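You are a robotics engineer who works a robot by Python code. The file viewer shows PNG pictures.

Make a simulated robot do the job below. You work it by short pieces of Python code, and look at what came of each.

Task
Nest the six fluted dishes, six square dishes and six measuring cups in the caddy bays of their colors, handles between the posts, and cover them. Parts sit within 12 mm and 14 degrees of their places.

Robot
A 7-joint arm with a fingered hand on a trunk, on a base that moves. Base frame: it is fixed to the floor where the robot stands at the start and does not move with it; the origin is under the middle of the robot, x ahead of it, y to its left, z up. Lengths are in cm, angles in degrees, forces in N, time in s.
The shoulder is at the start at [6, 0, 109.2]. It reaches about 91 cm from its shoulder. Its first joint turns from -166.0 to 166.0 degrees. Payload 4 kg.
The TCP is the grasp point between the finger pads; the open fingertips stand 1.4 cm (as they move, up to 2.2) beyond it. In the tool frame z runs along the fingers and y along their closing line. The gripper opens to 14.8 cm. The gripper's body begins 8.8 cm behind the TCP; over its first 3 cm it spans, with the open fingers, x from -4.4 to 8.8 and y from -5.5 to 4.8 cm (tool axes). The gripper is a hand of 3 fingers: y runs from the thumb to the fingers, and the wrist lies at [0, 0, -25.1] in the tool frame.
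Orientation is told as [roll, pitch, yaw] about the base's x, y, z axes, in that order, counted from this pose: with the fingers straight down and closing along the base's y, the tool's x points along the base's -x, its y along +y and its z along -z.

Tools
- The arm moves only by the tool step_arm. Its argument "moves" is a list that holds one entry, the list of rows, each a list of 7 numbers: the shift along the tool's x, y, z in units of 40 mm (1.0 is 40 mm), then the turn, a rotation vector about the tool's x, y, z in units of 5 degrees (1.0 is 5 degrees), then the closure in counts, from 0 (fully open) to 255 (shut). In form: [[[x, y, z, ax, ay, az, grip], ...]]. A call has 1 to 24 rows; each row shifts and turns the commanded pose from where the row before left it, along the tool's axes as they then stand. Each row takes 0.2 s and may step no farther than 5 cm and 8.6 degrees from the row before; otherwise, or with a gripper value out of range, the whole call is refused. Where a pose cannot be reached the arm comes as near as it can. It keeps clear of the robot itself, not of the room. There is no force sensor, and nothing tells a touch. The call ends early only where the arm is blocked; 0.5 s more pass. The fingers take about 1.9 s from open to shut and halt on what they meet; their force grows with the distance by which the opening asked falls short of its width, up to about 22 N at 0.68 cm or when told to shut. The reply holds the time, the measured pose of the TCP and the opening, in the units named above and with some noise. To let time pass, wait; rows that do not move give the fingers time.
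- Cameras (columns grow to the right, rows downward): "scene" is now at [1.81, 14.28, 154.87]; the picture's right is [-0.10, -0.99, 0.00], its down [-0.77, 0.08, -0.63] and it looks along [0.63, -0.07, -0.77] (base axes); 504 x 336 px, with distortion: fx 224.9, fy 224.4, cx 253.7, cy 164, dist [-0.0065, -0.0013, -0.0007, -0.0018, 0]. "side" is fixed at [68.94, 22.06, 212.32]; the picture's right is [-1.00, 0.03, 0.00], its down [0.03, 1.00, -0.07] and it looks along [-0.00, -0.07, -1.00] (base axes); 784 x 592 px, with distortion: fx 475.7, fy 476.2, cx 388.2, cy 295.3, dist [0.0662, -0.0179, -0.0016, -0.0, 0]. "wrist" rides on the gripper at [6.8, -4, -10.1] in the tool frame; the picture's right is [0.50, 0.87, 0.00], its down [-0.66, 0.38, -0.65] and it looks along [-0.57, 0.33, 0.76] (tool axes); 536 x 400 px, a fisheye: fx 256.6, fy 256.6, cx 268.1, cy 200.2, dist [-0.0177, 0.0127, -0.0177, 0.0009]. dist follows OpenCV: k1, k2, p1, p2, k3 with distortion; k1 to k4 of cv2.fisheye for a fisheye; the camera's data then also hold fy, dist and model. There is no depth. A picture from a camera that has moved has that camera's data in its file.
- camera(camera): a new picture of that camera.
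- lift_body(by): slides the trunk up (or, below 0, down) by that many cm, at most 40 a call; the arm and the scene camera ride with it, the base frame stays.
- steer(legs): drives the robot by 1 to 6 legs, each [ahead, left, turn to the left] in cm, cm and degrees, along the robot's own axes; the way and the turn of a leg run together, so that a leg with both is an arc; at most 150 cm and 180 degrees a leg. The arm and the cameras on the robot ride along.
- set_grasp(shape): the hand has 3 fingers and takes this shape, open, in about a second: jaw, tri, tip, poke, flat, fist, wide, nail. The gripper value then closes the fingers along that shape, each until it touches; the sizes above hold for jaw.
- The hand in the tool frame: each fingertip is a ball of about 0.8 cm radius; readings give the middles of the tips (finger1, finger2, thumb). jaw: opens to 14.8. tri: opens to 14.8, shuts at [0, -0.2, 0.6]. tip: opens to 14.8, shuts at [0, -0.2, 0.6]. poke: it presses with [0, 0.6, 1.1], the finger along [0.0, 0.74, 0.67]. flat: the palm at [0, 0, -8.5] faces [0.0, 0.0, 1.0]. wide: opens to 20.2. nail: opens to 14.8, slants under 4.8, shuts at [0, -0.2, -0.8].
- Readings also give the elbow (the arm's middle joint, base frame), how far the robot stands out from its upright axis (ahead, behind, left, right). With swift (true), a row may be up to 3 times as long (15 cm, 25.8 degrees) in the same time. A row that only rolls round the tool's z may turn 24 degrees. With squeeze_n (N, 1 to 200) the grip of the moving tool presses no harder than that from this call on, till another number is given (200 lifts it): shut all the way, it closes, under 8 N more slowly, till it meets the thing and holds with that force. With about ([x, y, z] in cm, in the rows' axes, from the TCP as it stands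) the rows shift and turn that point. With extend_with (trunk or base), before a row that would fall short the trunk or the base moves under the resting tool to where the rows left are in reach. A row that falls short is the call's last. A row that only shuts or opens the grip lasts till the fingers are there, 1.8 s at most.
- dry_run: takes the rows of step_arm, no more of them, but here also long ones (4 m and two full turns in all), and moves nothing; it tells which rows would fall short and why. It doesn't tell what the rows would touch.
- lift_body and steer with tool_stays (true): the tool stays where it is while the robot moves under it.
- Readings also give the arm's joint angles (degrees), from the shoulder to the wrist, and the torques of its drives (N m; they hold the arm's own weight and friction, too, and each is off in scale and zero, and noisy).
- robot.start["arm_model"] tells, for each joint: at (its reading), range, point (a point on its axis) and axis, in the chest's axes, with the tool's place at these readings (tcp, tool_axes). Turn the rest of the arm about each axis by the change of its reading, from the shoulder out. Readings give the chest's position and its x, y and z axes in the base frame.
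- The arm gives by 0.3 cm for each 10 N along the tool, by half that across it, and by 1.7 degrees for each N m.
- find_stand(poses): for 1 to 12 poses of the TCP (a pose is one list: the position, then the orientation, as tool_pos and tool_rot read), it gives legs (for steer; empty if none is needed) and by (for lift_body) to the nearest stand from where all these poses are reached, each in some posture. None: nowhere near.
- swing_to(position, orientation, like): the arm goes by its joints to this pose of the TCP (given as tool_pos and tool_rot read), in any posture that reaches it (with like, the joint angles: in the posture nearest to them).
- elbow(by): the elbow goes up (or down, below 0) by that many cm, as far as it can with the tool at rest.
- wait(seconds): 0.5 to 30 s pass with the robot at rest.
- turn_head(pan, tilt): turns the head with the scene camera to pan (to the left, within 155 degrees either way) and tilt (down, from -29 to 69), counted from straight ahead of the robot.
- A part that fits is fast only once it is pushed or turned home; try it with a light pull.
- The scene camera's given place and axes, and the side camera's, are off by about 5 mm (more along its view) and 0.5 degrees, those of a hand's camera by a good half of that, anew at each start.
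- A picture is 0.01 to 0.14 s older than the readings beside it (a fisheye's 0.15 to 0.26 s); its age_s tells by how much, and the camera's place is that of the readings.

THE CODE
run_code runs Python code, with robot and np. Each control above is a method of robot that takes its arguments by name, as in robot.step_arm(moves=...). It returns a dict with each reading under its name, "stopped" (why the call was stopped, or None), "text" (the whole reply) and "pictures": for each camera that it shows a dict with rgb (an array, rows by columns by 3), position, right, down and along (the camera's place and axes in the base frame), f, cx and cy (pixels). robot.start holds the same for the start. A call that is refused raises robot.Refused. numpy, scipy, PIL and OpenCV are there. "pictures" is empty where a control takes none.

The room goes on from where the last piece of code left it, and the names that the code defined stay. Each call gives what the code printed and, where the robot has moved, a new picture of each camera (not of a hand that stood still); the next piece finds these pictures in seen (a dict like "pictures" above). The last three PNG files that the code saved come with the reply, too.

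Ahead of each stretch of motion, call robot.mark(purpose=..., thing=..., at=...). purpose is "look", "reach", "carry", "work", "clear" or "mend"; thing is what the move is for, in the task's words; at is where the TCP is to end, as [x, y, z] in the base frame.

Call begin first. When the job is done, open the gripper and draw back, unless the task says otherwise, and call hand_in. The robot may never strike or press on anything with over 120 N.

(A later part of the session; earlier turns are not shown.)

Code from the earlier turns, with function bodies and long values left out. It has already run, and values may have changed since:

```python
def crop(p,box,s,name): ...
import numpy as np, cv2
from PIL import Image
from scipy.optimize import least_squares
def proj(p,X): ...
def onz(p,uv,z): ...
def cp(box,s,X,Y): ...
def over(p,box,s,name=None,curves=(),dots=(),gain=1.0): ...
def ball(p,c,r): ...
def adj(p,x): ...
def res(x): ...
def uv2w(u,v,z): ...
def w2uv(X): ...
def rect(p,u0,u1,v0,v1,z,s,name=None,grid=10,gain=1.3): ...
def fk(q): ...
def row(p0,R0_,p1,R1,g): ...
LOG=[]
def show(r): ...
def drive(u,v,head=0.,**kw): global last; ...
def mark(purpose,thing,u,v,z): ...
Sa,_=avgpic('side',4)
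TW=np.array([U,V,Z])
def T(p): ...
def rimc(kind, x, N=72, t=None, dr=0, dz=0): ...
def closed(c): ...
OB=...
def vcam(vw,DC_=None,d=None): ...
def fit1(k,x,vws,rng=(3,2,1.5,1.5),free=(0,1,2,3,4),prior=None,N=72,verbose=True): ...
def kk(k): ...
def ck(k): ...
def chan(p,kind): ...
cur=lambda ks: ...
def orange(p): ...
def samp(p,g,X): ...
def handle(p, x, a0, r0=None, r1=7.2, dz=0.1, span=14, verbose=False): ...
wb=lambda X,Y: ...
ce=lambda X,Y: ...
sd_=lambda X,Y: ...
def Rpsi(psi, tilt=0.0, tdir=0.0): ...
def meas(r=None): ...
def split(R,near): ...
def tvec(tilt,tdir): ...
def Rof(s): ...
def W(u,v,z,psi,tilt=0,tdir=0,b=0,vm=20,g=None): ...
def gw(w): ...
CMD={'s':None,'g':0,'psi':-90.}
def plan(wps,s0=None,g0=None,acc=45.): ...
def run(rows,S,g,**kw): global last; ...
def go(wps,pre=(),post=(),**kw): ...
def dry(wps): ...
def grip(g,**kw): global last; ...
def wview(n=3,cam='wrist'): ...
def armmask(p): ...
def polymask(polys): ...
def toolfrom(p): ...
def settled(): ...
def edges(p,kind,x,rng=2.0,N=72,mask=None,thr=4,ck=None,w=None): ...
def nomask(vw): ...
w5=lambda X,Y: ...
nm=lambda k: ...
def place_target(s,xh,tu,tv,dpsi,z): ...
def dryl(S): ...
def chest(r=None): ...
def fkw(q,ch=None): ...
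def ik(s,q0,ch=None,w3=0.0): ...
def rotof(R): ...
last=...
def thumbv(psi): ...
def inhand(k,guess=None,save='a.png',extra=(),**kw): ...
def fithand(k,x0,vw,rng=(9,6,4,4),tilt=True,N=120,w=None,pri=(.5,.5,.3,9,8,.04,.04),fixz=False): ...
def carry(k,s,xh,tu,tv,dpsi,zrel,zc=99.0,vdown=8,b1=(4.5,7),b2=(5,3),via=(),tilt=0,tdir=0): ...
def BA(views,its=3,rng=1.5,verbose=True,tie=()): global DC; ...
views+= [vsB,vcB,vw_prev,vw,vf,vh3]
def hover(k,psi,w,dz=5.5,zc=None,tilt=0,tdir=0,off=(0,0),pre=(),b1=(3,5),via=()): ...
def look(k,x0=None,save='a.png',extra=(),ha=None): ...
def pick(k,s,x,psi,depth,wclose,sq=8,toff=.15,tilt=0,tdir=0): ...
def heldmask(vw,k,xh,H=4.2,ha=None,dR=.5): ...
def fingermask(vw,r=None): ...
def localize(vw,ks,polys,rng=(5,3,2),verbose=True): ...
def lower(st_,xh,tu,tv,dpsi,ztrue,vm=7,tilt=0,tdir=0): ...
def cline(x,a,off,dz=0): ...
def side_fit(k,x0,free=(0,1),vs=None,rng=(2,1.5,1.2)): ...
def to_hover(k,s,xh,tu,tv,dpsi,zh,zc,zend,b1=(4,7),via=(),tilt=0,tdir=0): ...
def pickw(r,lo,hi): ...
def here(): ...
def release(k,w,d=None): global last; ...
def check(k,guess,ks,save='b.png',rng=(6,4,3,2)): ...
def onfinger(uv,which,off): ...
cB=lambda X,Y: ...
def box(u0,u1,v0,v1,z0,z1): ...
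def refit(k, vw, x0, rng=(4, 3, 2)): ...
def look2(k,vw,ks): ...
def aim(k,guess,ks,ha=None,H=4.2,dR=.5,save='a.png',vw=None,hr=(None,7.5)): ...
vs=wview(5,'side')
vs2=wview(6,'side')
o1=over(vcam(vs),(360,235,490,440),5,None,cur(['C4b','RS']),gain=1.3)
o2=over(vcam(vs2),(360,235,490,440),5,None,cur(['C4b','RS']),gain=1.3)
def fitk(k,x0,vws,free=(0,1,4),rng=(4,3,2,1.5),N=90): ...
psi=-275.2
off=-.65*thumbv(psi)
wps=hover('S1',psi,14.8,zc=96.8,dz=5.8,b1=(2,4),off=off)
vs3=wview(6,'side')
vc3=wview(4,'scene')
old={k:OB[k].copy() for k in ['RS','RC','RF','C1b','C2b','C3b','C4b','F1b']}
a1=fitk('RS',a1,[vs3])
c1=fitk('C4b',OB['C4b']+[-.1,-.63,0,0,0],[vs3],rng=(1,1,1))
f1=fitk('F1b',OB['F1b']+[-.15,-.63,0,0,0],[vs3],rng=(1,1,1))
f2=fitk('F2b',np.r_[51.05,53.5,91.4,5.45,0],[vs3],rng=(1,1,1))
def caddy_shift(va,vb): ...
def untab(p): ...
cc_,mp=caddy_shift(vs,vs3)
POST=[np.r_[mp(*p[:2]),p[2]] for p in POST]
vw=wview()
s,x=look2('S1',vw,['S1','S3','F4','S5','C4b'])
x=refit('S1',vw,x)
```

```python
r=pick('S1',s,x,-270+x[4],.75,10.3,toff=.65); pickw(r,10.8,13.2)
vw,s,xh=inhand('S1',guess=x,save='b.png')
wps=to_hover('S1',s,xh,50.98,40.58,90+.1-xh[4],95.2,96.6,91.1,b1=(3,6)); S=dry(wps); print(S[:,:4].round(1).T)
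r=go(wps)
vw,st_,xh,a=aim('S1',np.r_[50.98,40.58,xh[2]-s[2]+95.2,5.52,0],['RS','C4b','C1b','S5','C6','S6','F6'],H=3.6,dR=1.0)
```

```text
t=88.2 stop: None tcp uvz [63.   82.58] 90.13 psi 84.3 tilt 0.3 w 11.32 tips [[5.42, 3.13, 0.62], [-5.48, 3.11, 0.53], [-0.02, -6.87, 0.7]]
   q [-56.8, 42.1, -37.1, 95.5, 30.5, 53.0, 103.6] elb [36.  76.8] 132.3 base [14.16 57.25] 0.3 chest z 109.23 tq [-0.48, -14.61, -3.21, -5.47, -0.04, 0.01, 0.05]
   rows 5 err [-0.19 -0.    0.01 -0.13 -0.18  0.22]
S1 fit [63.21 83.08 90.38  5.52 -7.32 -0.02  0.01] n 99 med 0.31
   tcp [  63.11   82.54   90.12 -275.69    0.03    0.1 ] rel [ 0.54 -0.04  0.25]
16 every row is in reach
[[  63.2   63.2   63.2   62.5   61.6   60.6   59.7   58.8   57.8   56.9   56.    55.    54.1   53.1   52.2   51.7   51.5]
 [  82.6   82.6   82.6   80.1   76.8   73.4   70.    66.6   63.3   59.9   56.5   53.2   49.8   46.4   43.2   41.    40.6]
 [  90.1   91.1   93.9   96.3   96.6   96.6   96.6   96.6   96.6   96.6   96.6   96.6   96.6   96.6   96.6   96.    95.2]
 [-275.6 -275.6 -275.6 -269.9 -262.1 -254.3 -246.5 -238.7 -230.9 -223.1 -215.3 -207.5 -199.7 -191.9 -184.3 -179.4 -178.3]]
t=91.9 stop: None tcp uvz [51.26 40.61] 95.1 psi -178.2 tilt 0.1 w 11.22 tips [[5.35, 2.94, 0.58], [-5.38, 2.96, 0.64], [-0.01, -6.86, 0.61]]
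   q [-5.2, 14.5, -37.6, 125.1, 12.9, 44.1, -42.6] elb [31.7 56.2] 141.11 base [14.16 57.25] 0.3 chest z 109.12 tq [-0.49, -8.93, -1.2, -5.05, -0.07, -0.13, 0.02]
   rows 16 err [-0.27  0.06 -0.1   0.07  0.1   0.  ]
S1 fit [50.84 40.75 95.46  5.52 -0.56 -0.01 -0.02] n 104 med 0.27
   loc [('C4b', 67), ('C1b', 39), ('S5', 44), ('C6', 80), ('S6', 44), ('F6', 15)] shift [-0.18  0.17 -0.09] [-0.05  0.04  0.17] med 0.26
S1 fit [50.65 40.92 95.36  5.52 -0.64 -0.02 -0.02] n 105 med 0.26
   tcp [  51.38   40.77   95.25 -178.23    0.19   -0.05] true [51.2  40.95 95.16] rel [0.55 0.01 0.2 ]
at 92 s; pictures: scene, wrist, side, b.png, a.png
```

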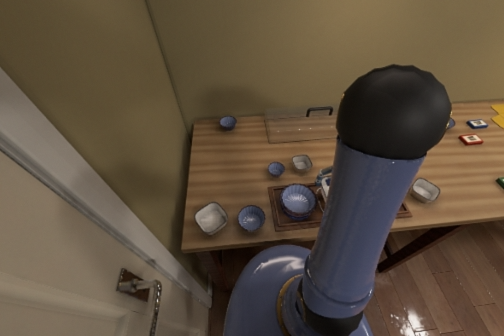

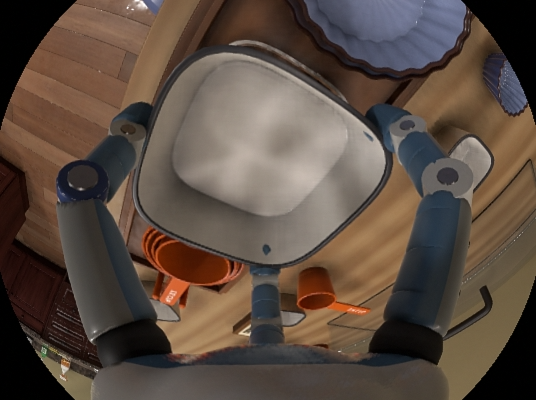

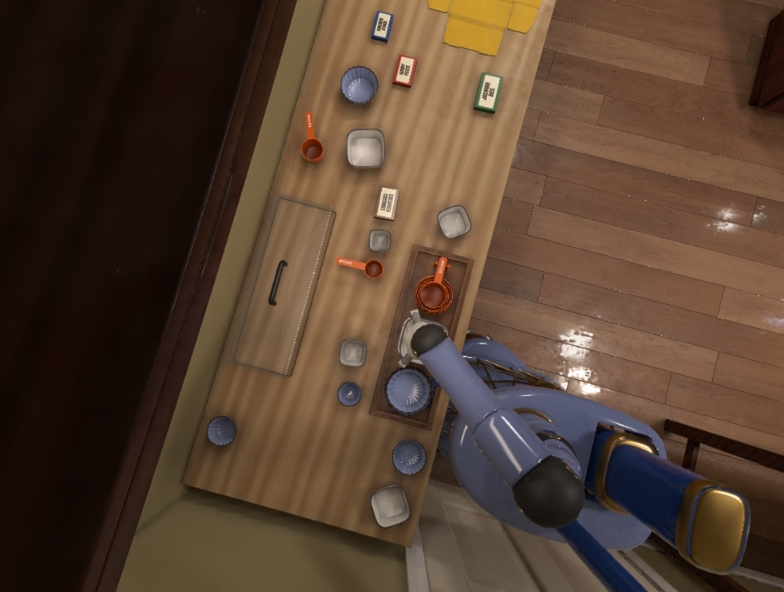

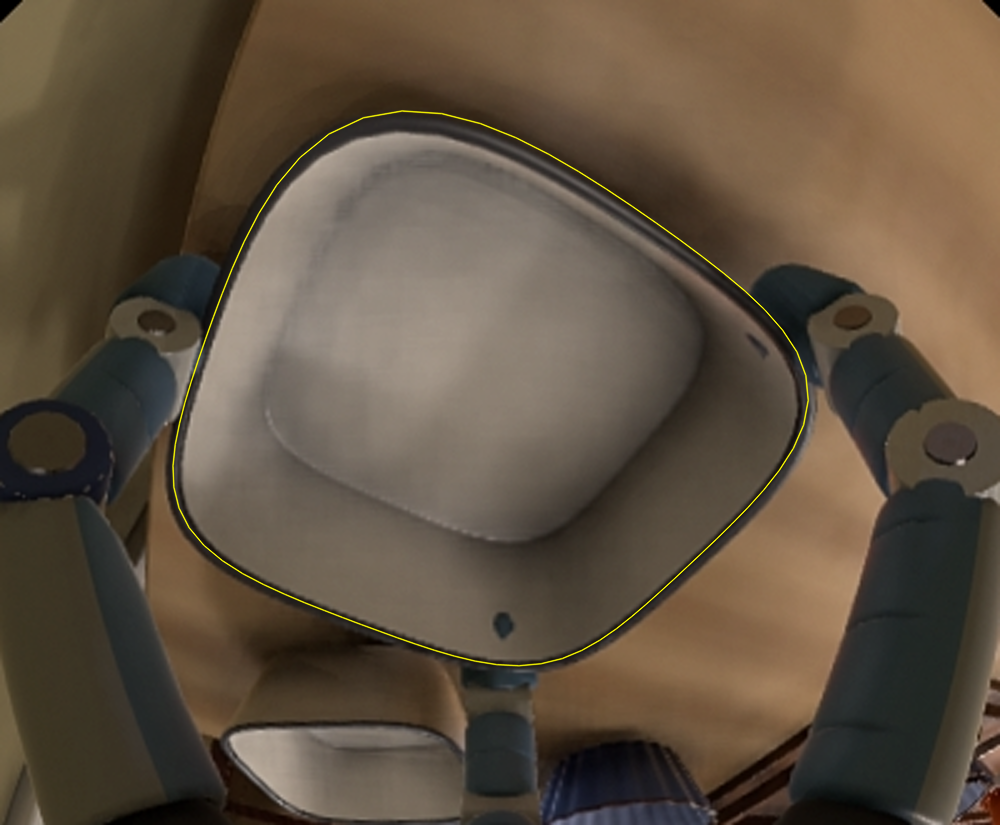

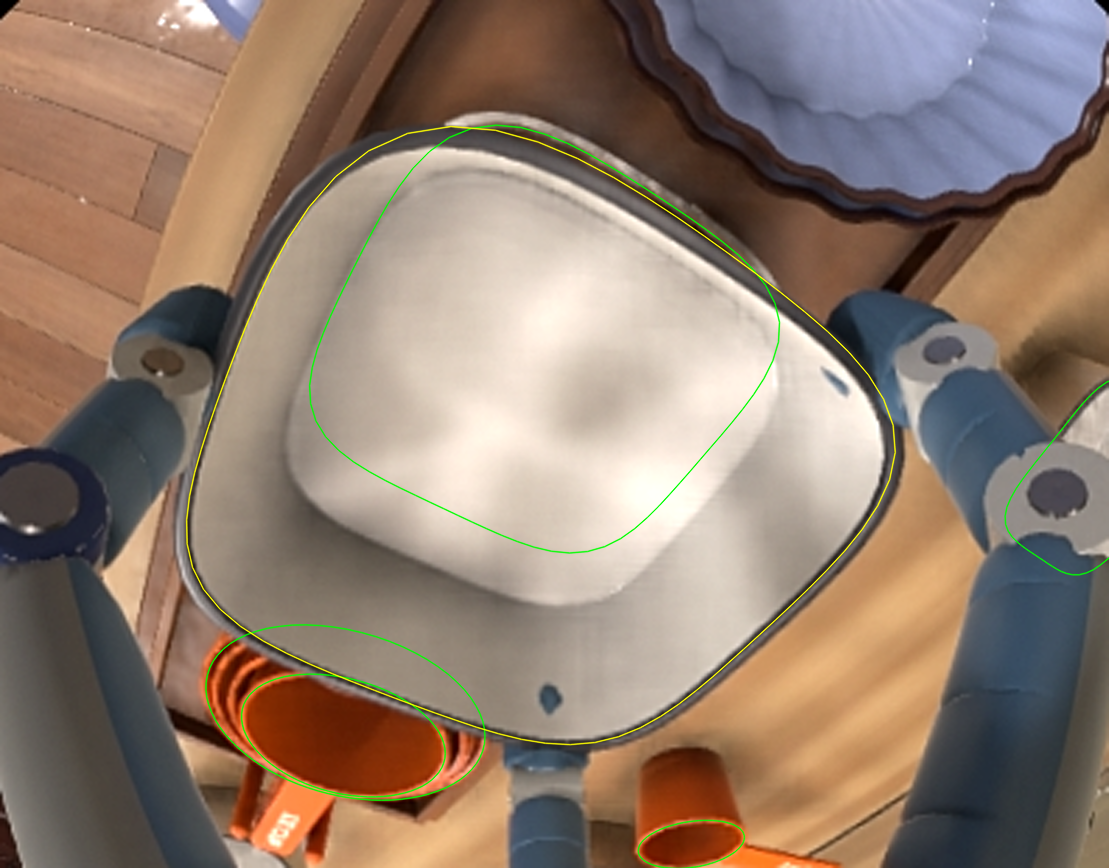

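```python
st_[:2]+=np.array([50.72,40.78])-xh[:2]; xh[:2]=[50.72,40.78]
r=lower(st_,xh,50.98,40.58,.7,91.08)
vw,st_,xh,a=aim('S1',np.r_[50.98,40.58,91.3,5.52,0],['C4b','C1b','S5','C6','S6','F6'],H=3.6,dR=1.0)
```

```text
t=93.2 stop: None tcp uvz [51.74 40.37] 91.07 psi -177.7 tilt 0.1 w 11.22 tips [[5.56, 2.88, 0.53], [-5.37, 2.86, 0.6], [-0.04, -7.01, 0.62]]
   q [-3.2, 21.1, -36.4, 126.4, 20.4, 38.1, -49.9] elb [35.3 56. ] 139.58 base [14.16 57.25] 0.3 chest z 109.1 tq [0.5, -9.16, -1.02, -4.42, 0.09, -0.07, -0.01]
   rows 4 err [-0.01 -0.05  0.02 -0.14  0.1   0.  ]
S1 fit [51.12 40.37 91.18  5.52  1.99  0.    0.01] n 98 med 0.28
   loc [('C4b', 56), ('C1b', 33), ('S5', 62), ('C6', 83), ('S6', 16)] shift [-0.26  0.09  0.05] [-0.09 -0.02  0.18] med 0.31
S1 fit [50.84 40.46 91.2   5.52  2.25  0.    0.01] n 101 med 0.21
   tcp [  51.73   40.61   90.98 -177.74    0.14   -0.09] true [51.47 40.7  91.03] rel [0.64 0.21 0.17]
at 93 s; pictures: scene, wrist, side, a.png
```

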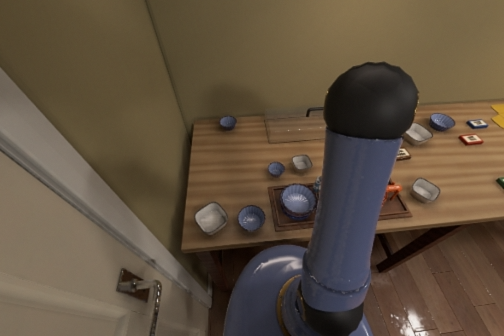

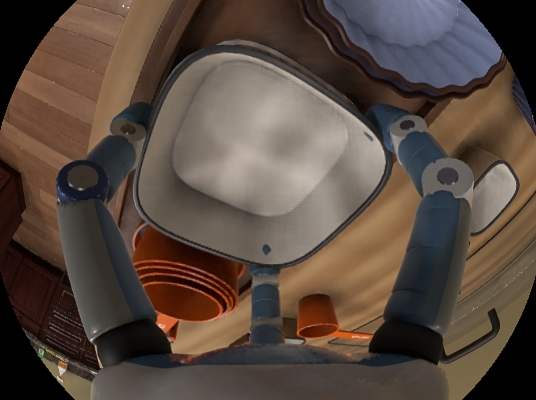

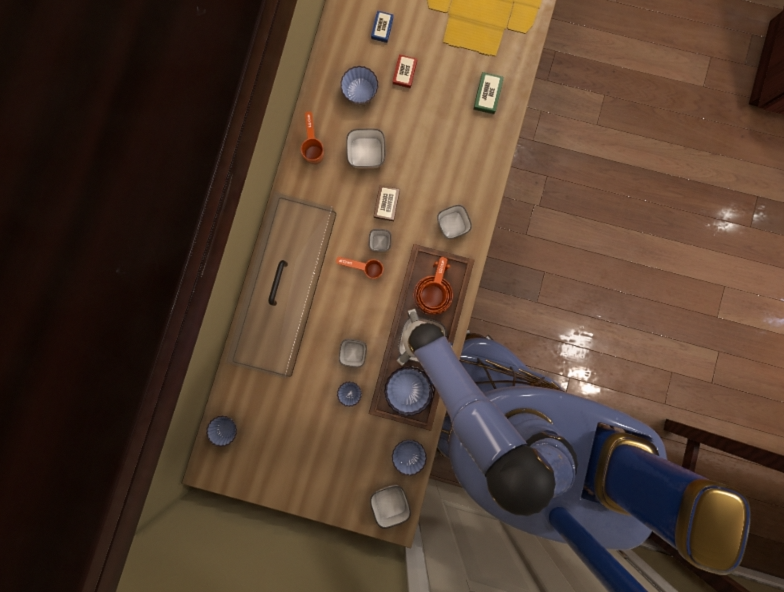

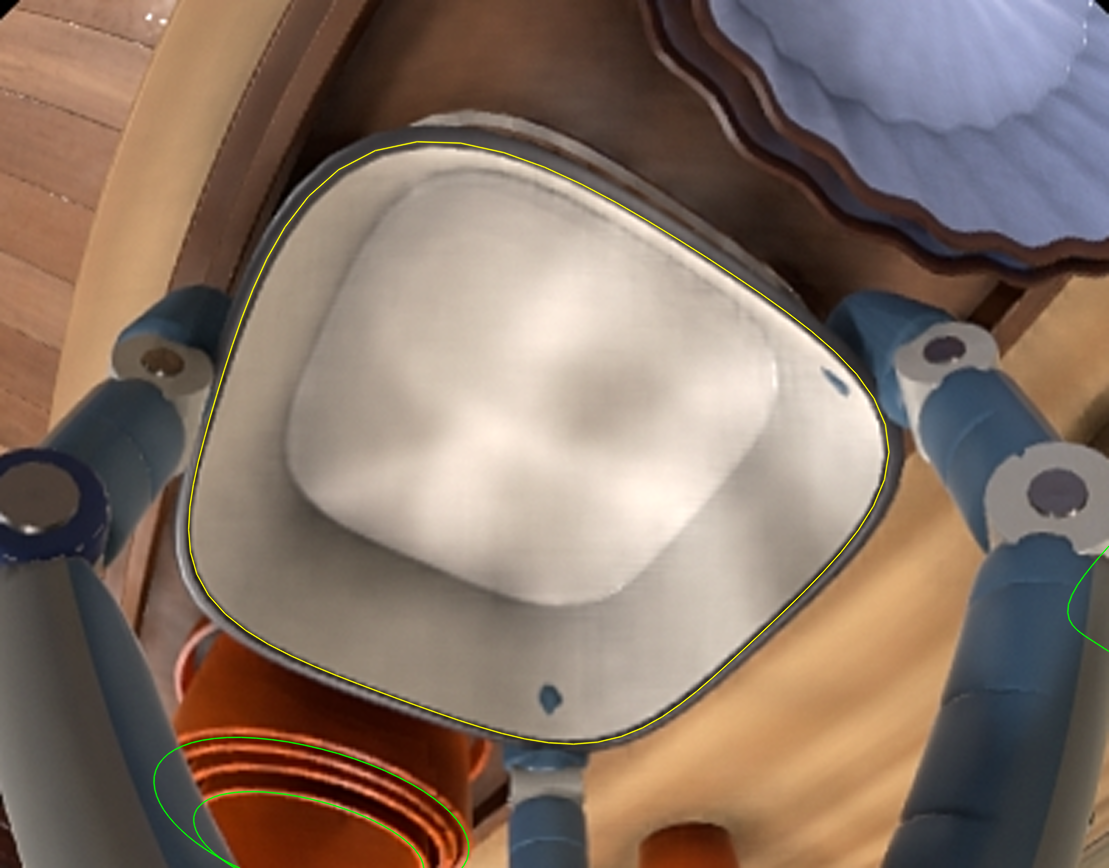

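```python
r=release('S1',13.3)
mark('clear',nm('S1'),51.5,40.6,97)
last=robot.lift_body(by=6.0); LOG.append(last); CMD['s']=None; show(last); print(last['trunk travel left (down, up)'])
vw=wview(); localize(vw,['C4b','C1b','S5','C6','S6'],fingermask(vw)); x=fithand('S1',np.r_[50.9,40.55,91.27,5.52,1],vw,tilt=False,rng=(5,3,3)); OB['S1b']=x[:5]
vs4=wview(6,'side'); cc_,mp2=caddy_shift(vs3,vs4); print(cc_,[(mp2(51.1,v)-[51.1,v]).round(2) for v in (21.6,54.2)])
over(vcam(vw),(70,0,466,330),2.6,'a.png',cur(['F1b','F2b','C4b'])+[(closed(rimc('S',x)),(255,255,0))],gain=1.4)
crop(np.clip(vc3['p']['rgbf']*3,0,255).astype(np.uint8),(340,200,480,290),7,'b.png')
rect(untab(vcam(vs4)),25,60,-35,95,86.85,11,'c.png',grid=5)
```

```text
t=94.6 stop: None tcp uvz [51.75 40.37] 91.05 psi -177.7 tilt 0.1 w 13.32 tips [[6.49, 3.76, 0.54], [-6.51, 3.71, 0.6], [0.03, -7.55, 0.66]]
   q [-3.2, 21.1, -36.3, 126.5, 20.4, 38.1, -49.9] elb [35.3 56. ] 139.58 base [14.16 57.25] 0.3 chest z 109.1 tq [-0.04, -9.3, -1.31, -4.61, 0.0, -0.03, 0.02]
   rows 1 err [-0.   -0.05 -0.   -0.14  0.1   0.  ]
t=95.9 stop: None tcp uvz [51.63 40.46] 97.1 psi -177.7 tilt 0.1 w 13.33 tips [[6.49, 3.76, 0.54], [-6.51, 3.71, 0.6], [0.03, -7.55, 0.66]]
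   q [-3.1, 21.1, -36.2, 126.4, 20.3, 38.1, -49.7] elb [35.4 56.4] 145.26 base [14.16 57.25] 0.3 chest z 115.11 tq [-0.41, -9.58, -1.42, -4.69, -0.06, 0.05, 0.05]
[-58.7, 0.3]
   loc [('C4b', 83), ('C1b', 57), ('S5', 35), ('C6', 86), ('S6', 38)] shift [-0.26  0.08 -0.07] [-0.06 -0.07  0.17] med 0.22
S1 fit [50.88 40.54 90.95  5.52  1.7   0.    0.  ] n 70 med 0.17
0.7997154538085895 [array([-0.,  0.]), array([0., 0.])]
Traceback (most recent call last):
  File "code56", line 9, in <module>
    rect(untab(vcam(vs4)),25,60,-35,95,86.85,11,'c.png',grid=5)
    ~~~~^^^^^^^^^^^^^^^^^^^^^^^^^^^^^^^^^^^^^^^^^^^^^^^^^^^^^^^
  File "code6", line 12, in rect
    y=int((u1-u)*s); o[y,::4]=(255,255,255); cv2.putText(o,'%g'%u,(2,y-2),0,.45,(255,255,0),1)
                     ~^^^^^^^
IndexError: index 385 is out of bounds for axis 0 with size 385
at 96 s; pictures: scene, wrist, side, a.png, b.png
```

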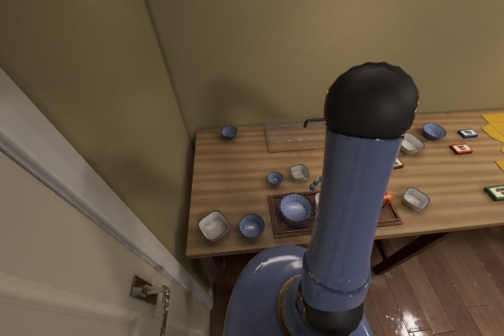

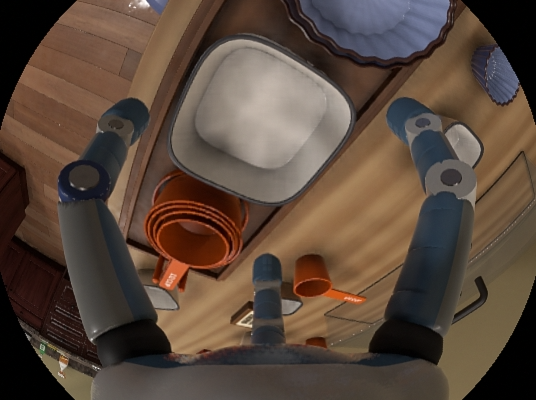

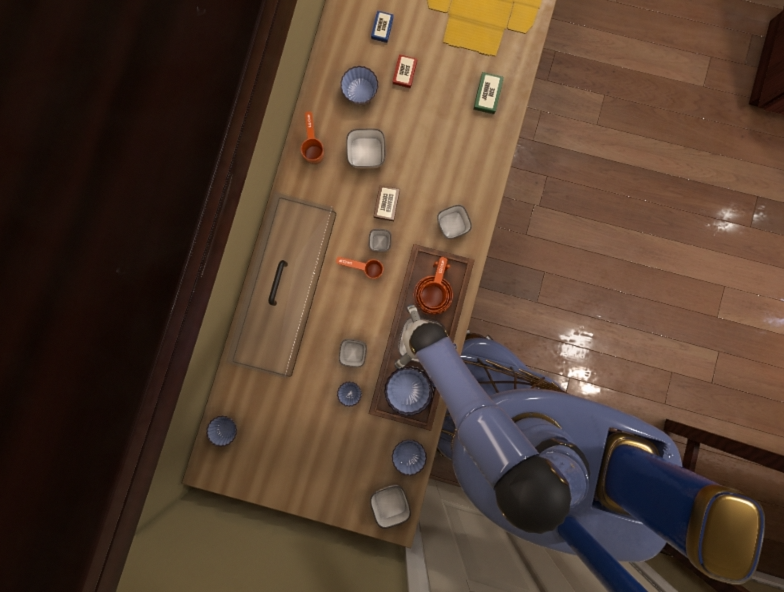

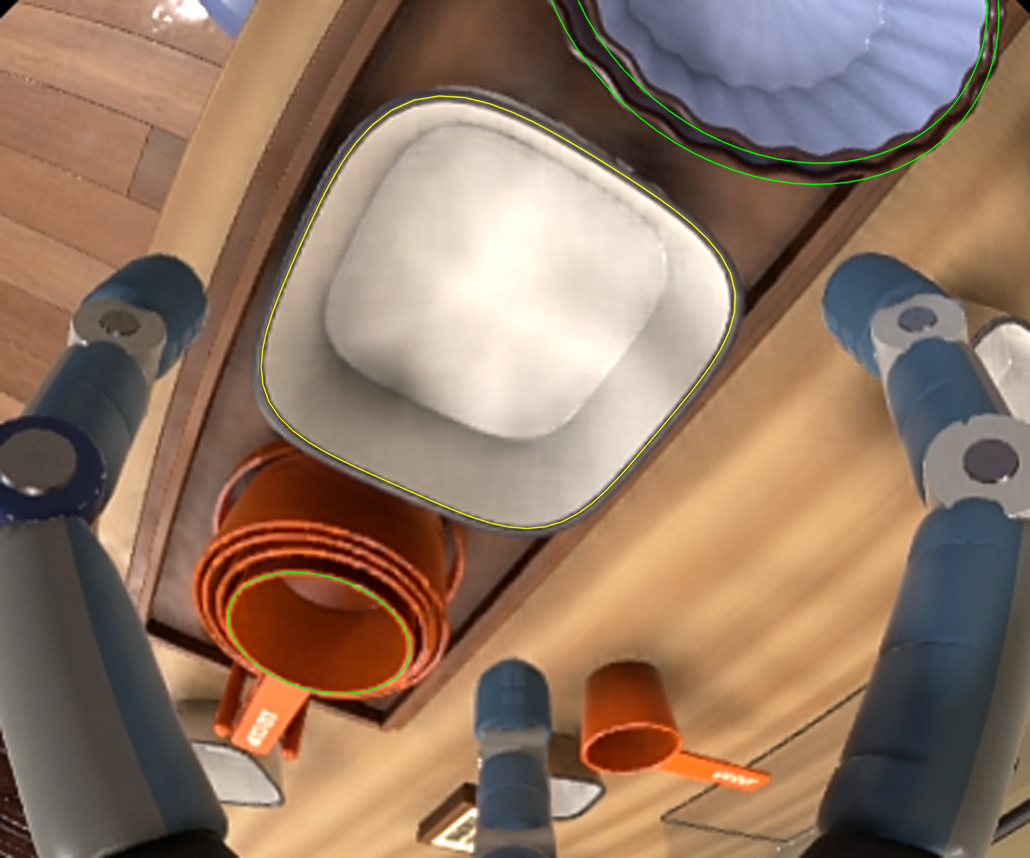

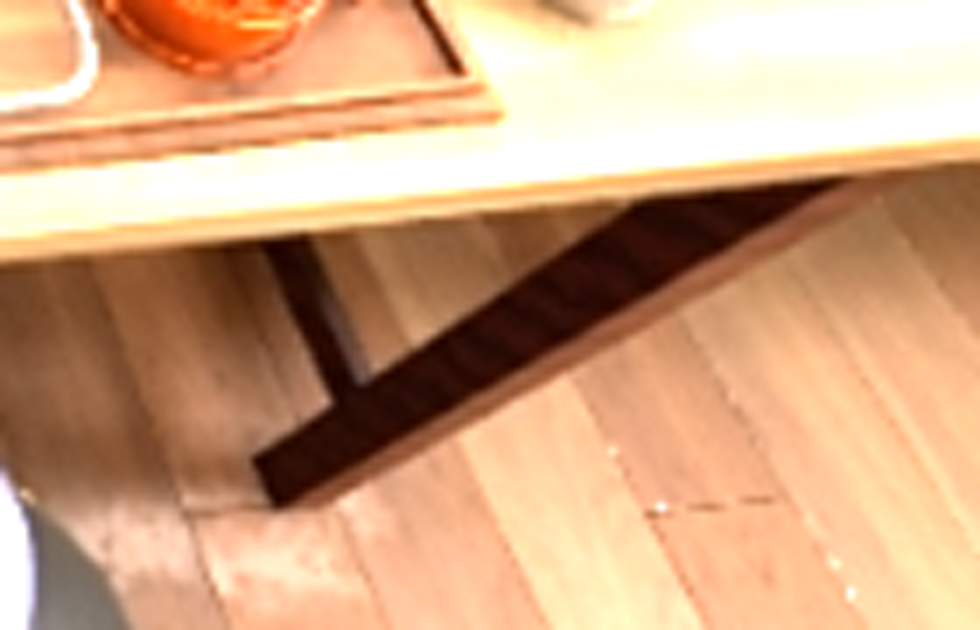

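```python
OB['S1b'][2]=91.27
c=vcam(vc3)
for X,Y in [(275,508),(252,460),(305,506)]: print('leg foot',onz(c,cp((340,200),7,X,Y),0).round(1))
rect(untab(vcam(vs4)),25.2,60,-34.8,95,86.85,11,'c.png',grid=5)
sA=vcam(dict(p=T(Sa),cam=0,d=np.zeros(6)))
rect(untab(sA),25.2,60,-34.8,95,86.85,11,'b.png',grid=5)
# base front in the start picture, in robot axes, for two guessed heights
s0=vcam(views[0])
for z in (10,20,35):
    print(z,[(TW.T@onz(s0,cp((470,150),4.5,X,Y),z))[:2].round(1) for X,Y in [(106,553),(132,520),(135,403),(148,385),(185,300),(160,740),(215,840)]])
```

```text
leg foot [ 42.6 -11.3   0. ]
leg foot [ 46.8 -11.    0. ]
leg foot [ 42.5 -14.1   0. ]
10 [array([23.8, -1.6]), array([21.2, -4.7]), array([ 20.5, -15.8]), array([ 19.2, -17.5]), array([ 15.5, -25.6]), array([19.5, 16.1]), array([14.8, 25.6])]
20 [array([26. , -0.5]), array([23.6, -3.4]), array([ 22.9, -14. ]), array([ 21.7, -15.6]), array([ 18.1, -23.2]), array([21.9, 16.4]), array([17.4, 25.4])]
35 [array([29.3,  1.3]), array([27.1, -1.4]), array([ 26.5, -11.2]), array([ 25.3, -12.7]), array([ 22. , -19.7]), array([25.5, 16.8]), array([21.4, 25.1])]
at 96 s; pictures: c.png, b.png
```

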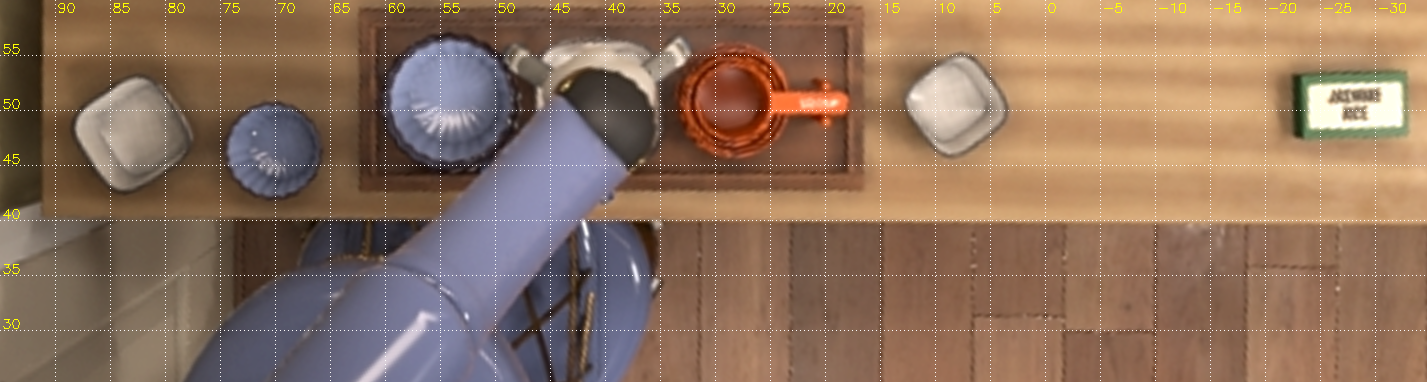

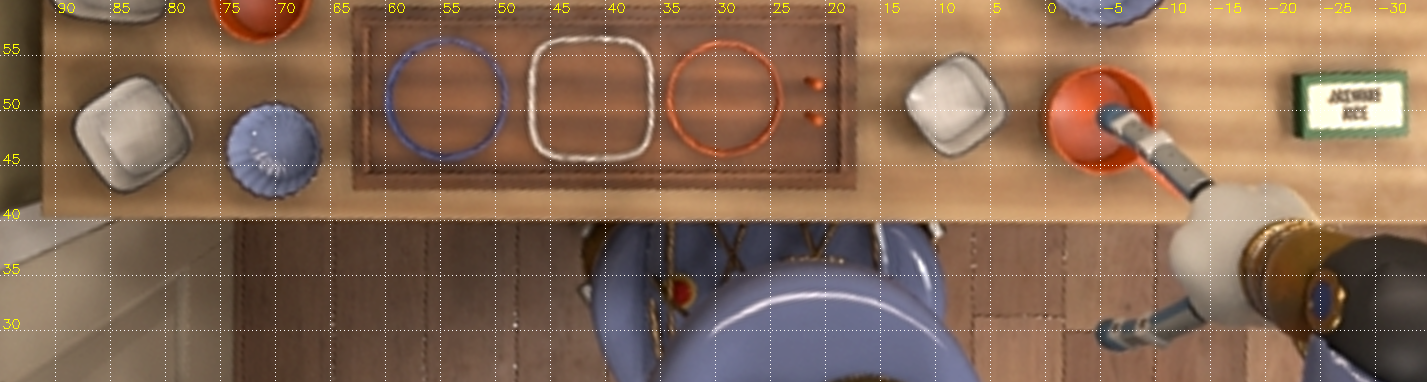

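```python
x=OB['F3']; mark('reach',nm('F3'),x[0],x[1],90)
r=drive(15.2,-3.5); CMD['s']=None
print(r['chest position'],w2uv(r['chest position']))
vs5=wview(6,'side'); rect(untab(vcam(vs5)),25.2,100,-34.8,65,86.85,11,'c.png',grid=5)
```

```text
leg [  0.88 -60.75  -0.3 ]
t=99.8 stop: None tcp uvz [ 51.9  -21.14] 97.05 psi -178.6 tilt 0.1 w 13.33 tips [[6.49, 3.76, 0.54], [-6.51, 3.71, 0.6], [0.03, -7.55, 0.66]]
   q [-3.1, 21.0, -36.2, 126.4, 20.3, 38.2, -49.7] elb [35.8 -5.2] 145.4 base [14.84 -3.4 ] -0.6 chest z 114.96 tq [-0.32, -9.3, -1.45, -4.63, -0.06, -0.02, 0.05]
[13.24, -7.63, 114.96] [14.86181037 -3.55543141]
at 100 s; pictures: scene, wrist, side, c.png
```

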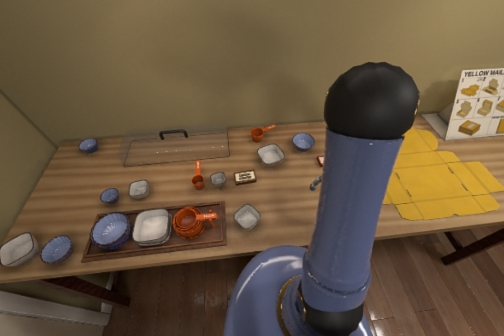

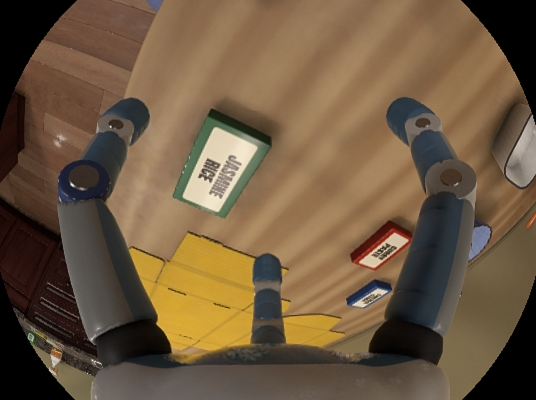

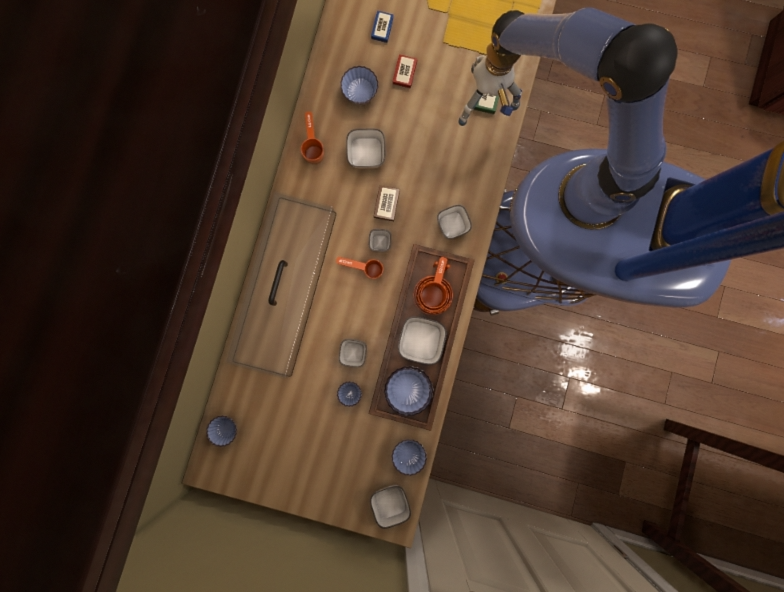

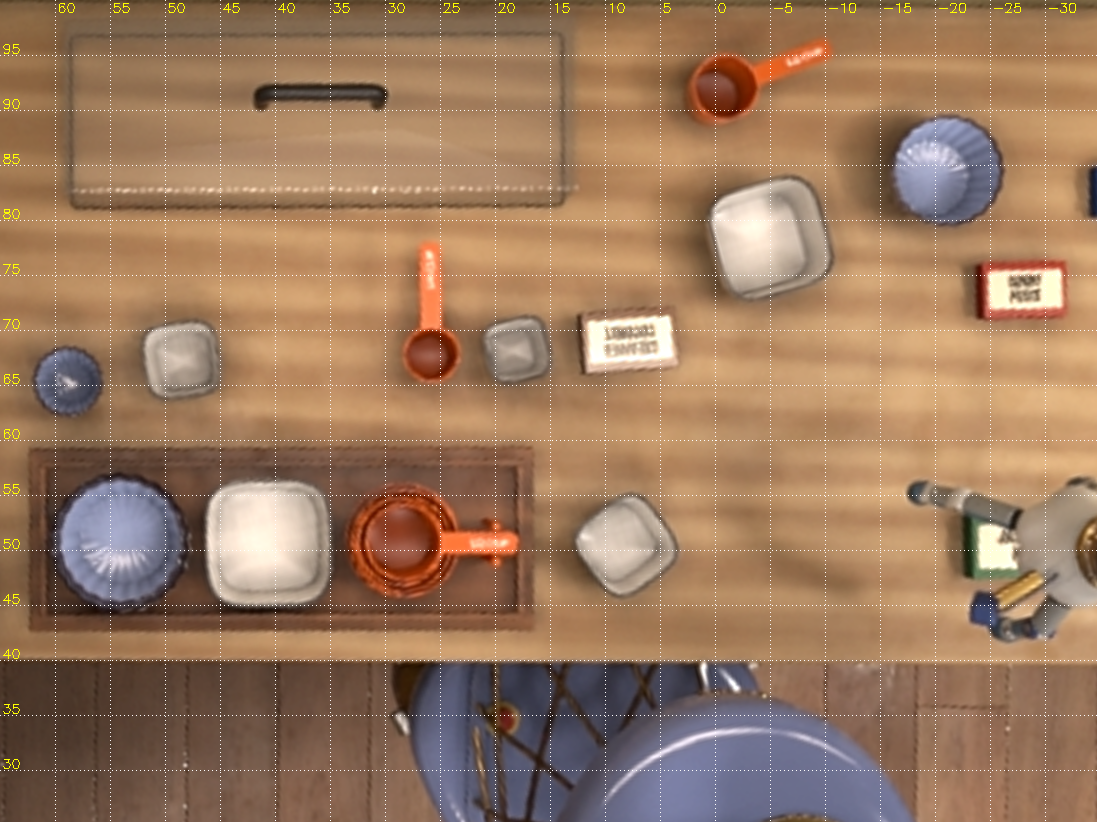

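```python
CMD['psi']=-178.6
wps=hover('F3',-178.6,11.9,zc=96.8,dz=5.3); S=dry(wps)
dryl([(83.8,-19.5,95.4,-178.6),(83.8,-19.5,90,-178.6),(83.8,-19.5,96,-178.6),(70,10,98,-178.6),(51,53.5,97,-178.6),(51,53.5,93,-178.6)])
r=go(wps)
vw=wview(); s,x=look2('F3',vw,['F3','S2','C5'])
over(vcam(vw),(0,0,536,400),2.2,'a.png',cur(['S2','C5'])+[(closed(rimc('F',x)),(255,255,0))],gain=1.4)
```

```text
10 every row is in reach
every row is in reach
t=102.4 stop: None tcp uvz [ 83.85 -19.56] 95.27 psi -178.6 tilt 0.1 w 11.63 tips [[5.87, 3.43, 0.61], [-5.85, 3.3, 0.62], [0.05, -6.69, 0.56]]
   q [5.7, 70.0, -27.3, 35.0, 26.2, 78.6, -23.6] elb [53.2 -9.1] 123.91 base [14.84 -3.36] -0.6 chest z 115.01 tq [-0.32, -21.06, -1.63, -5.77, 0.08, -0.07, -0.03]
   rows 10 err [ 0.01 -0.06 -0.09  0.    0.1   0.1 ]
   loc [('F3', 86)] shift [-0.26  0.14 -0.16] [-0.02  0.01  0.  ] med 0.4
F3 refit [ 83.82 -19.47  90.12   4.78   0.01]
   true tcp [  83.72  -19.39   95.12 -178.5     0.17    0.04]
at 102 s; pictures: scene, wrist, side, a.png
```

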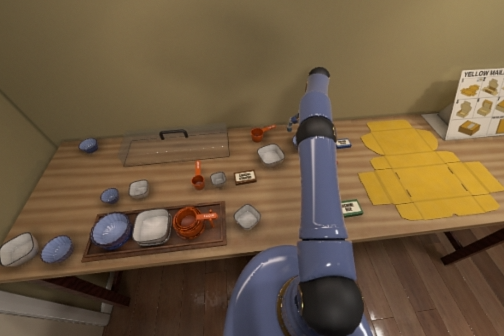

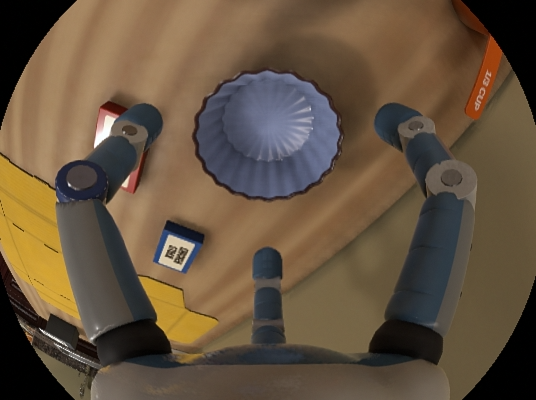

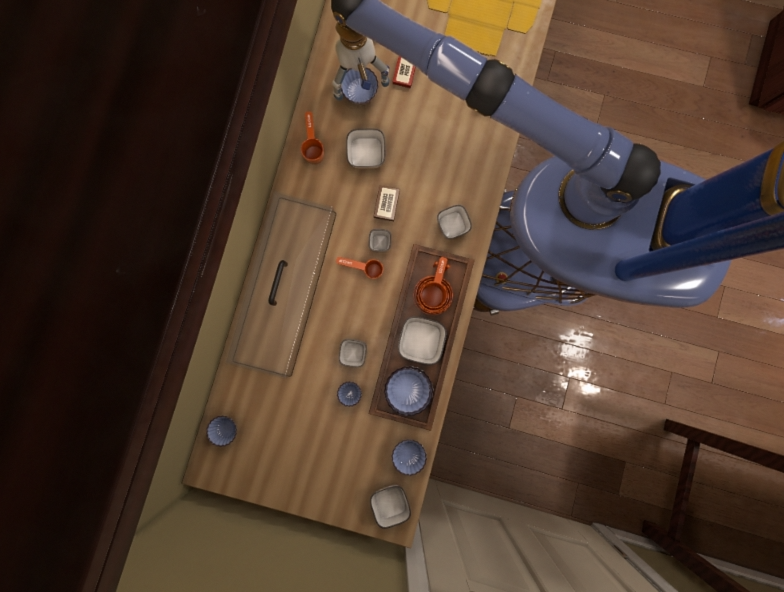

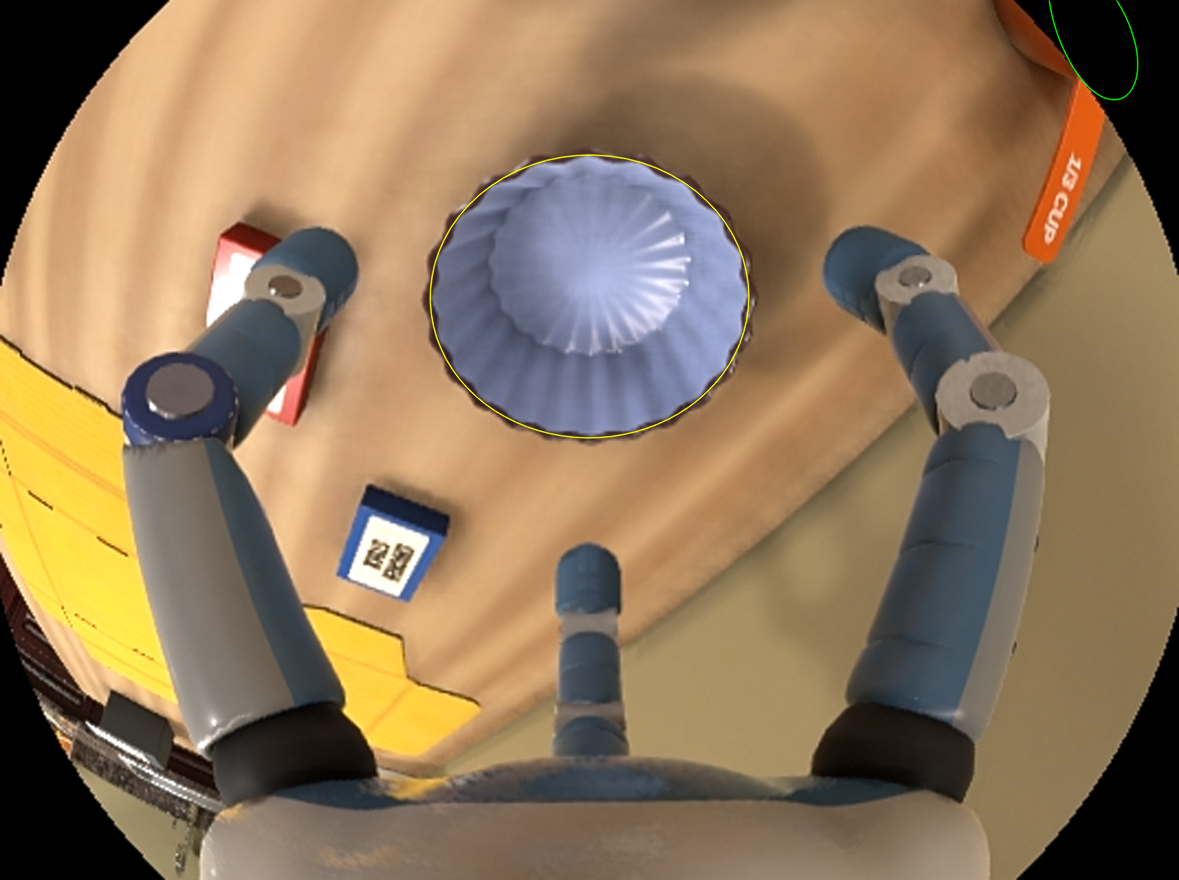

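```python
r=pick('F3',s,x,-178.6,.65,7.8,toff=.15); pickw(r,8.1,9.8)
vw,s,xh=inhand('F3',guess=x,save=None)
wps=carry('F3',s,xh,50.96,53.53,0,93.6,zc=96.3,b1=(3,6),b2=(5,2)); S=dry(wps); print(S[:,:3].round(1).T)
r=go(wps)
vw,st_,xh,a=aim('F3',np.r_[50.96,53.53,93.7,4.8,0],['F1b','F2b','S1b','F4','F6','S5','C4b'],H=3.3,dR=1.4)
```

```text
t=104.7 stop: None tcp uvz [ 84.   -19.56] 90.09 psi -178.6 tilt 0.1 w 8.74 tips [[4.21, 2.35, 0.55], [-4.28, 2.35, 0.6], [-0.01, -5.5, 0.6]]
   q [5.9, 74.3, -26.2, 35.5, 26.4, 73.7, -23.8] elb [53.7 -9.3] 121.07 base [14.84 -3.36] -0.6 chest z 115.01 tq [-0.18, -21.05, -1.68, -6.02, 0.02, -0.03, 0.02]
   rows 5 err [-0.13  0.03 -0.12 -0.    0.1   0.  ]
F3 fit [ 84.03 -19.66  90.32   4.78   0.01  -0.01   0.01] n 112 med 0.76
   tcp [  84.1   -19.57   90.01 -178.43    0.08    0.11] rel [0.07 0.1  0.31]
23 every row is in reach
[[ 84.1  84.1  84.1  82.8  81.1  79.3  77.6  75.8  74.   72.3  70.5  68.7  67.   65.2  63.4  61.7  59.9  58.2  56.4  54.6  52.9  51.4  51.   51. ]
 [-19.6 -19.6 -19.5 -16.7 -12.9  -9.   -5.1  -1.2   2.7   6.6  10.5  14.4  18.3  22.2  26.1  30.   33.9  37.8  41.8  45.7  49.5  52.8  53.6  53.6]
 [ 90.2  91.2  93.9  96.1  96.3  96.3  96.3  96.3  96.3  96.3  96.3  96.3  96.3  96.3  96.3  96.3  96.3  96.3  96.3  96.3  96.3  96.1  94.6  93.6]]
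t=109.8 stop: None tcp uvz [50.91 53.64] 93.55 psi -178.6 tilt 0.1 w 8.66 tips [[4.2, 2.29, 0.57], [-4.23, 2.24, 0.67], [-0.01, -5.5, 0.6]]
   q [-71.4, 69.5, -26.4, 38.9, 25.5, 75.1, 52.4] elb [33.1 27. ] 123.61 base [14.84 -3.36] -0.6 chest z 114.99 tq [-0.19, -21.29, -1.65, -5.84, 0.1, -0.13, -0.04]
   rows 23 err [-0.11  0.01 -0.05 -0.17  0.1   0.  ]
F3 fit [50.94 53.8  93.87  4.8   0.   -0.03 -0.03] n 109 med 0.8
   loc [('F1b', 21), ('F2b', 11), ('S1b', 26), ('F6', 11), ('S5', 53), ('C4b', 36)] shift [-0.09  0.14  0.08] [-0.05  0.1   0.18] med 0.31
F3 fit [50.8  53.97 93.93  4.8   0.   -0.03 -0.03] n 108 med 0.79
   tcp [  51.     53.78   93.51 -178.54    0.16    0.05] true [50.91 53.92 93.58] rel [ 0.11 -0.04  0.34]
at 110 s; pictures: scene, wrist, side, a.png
```

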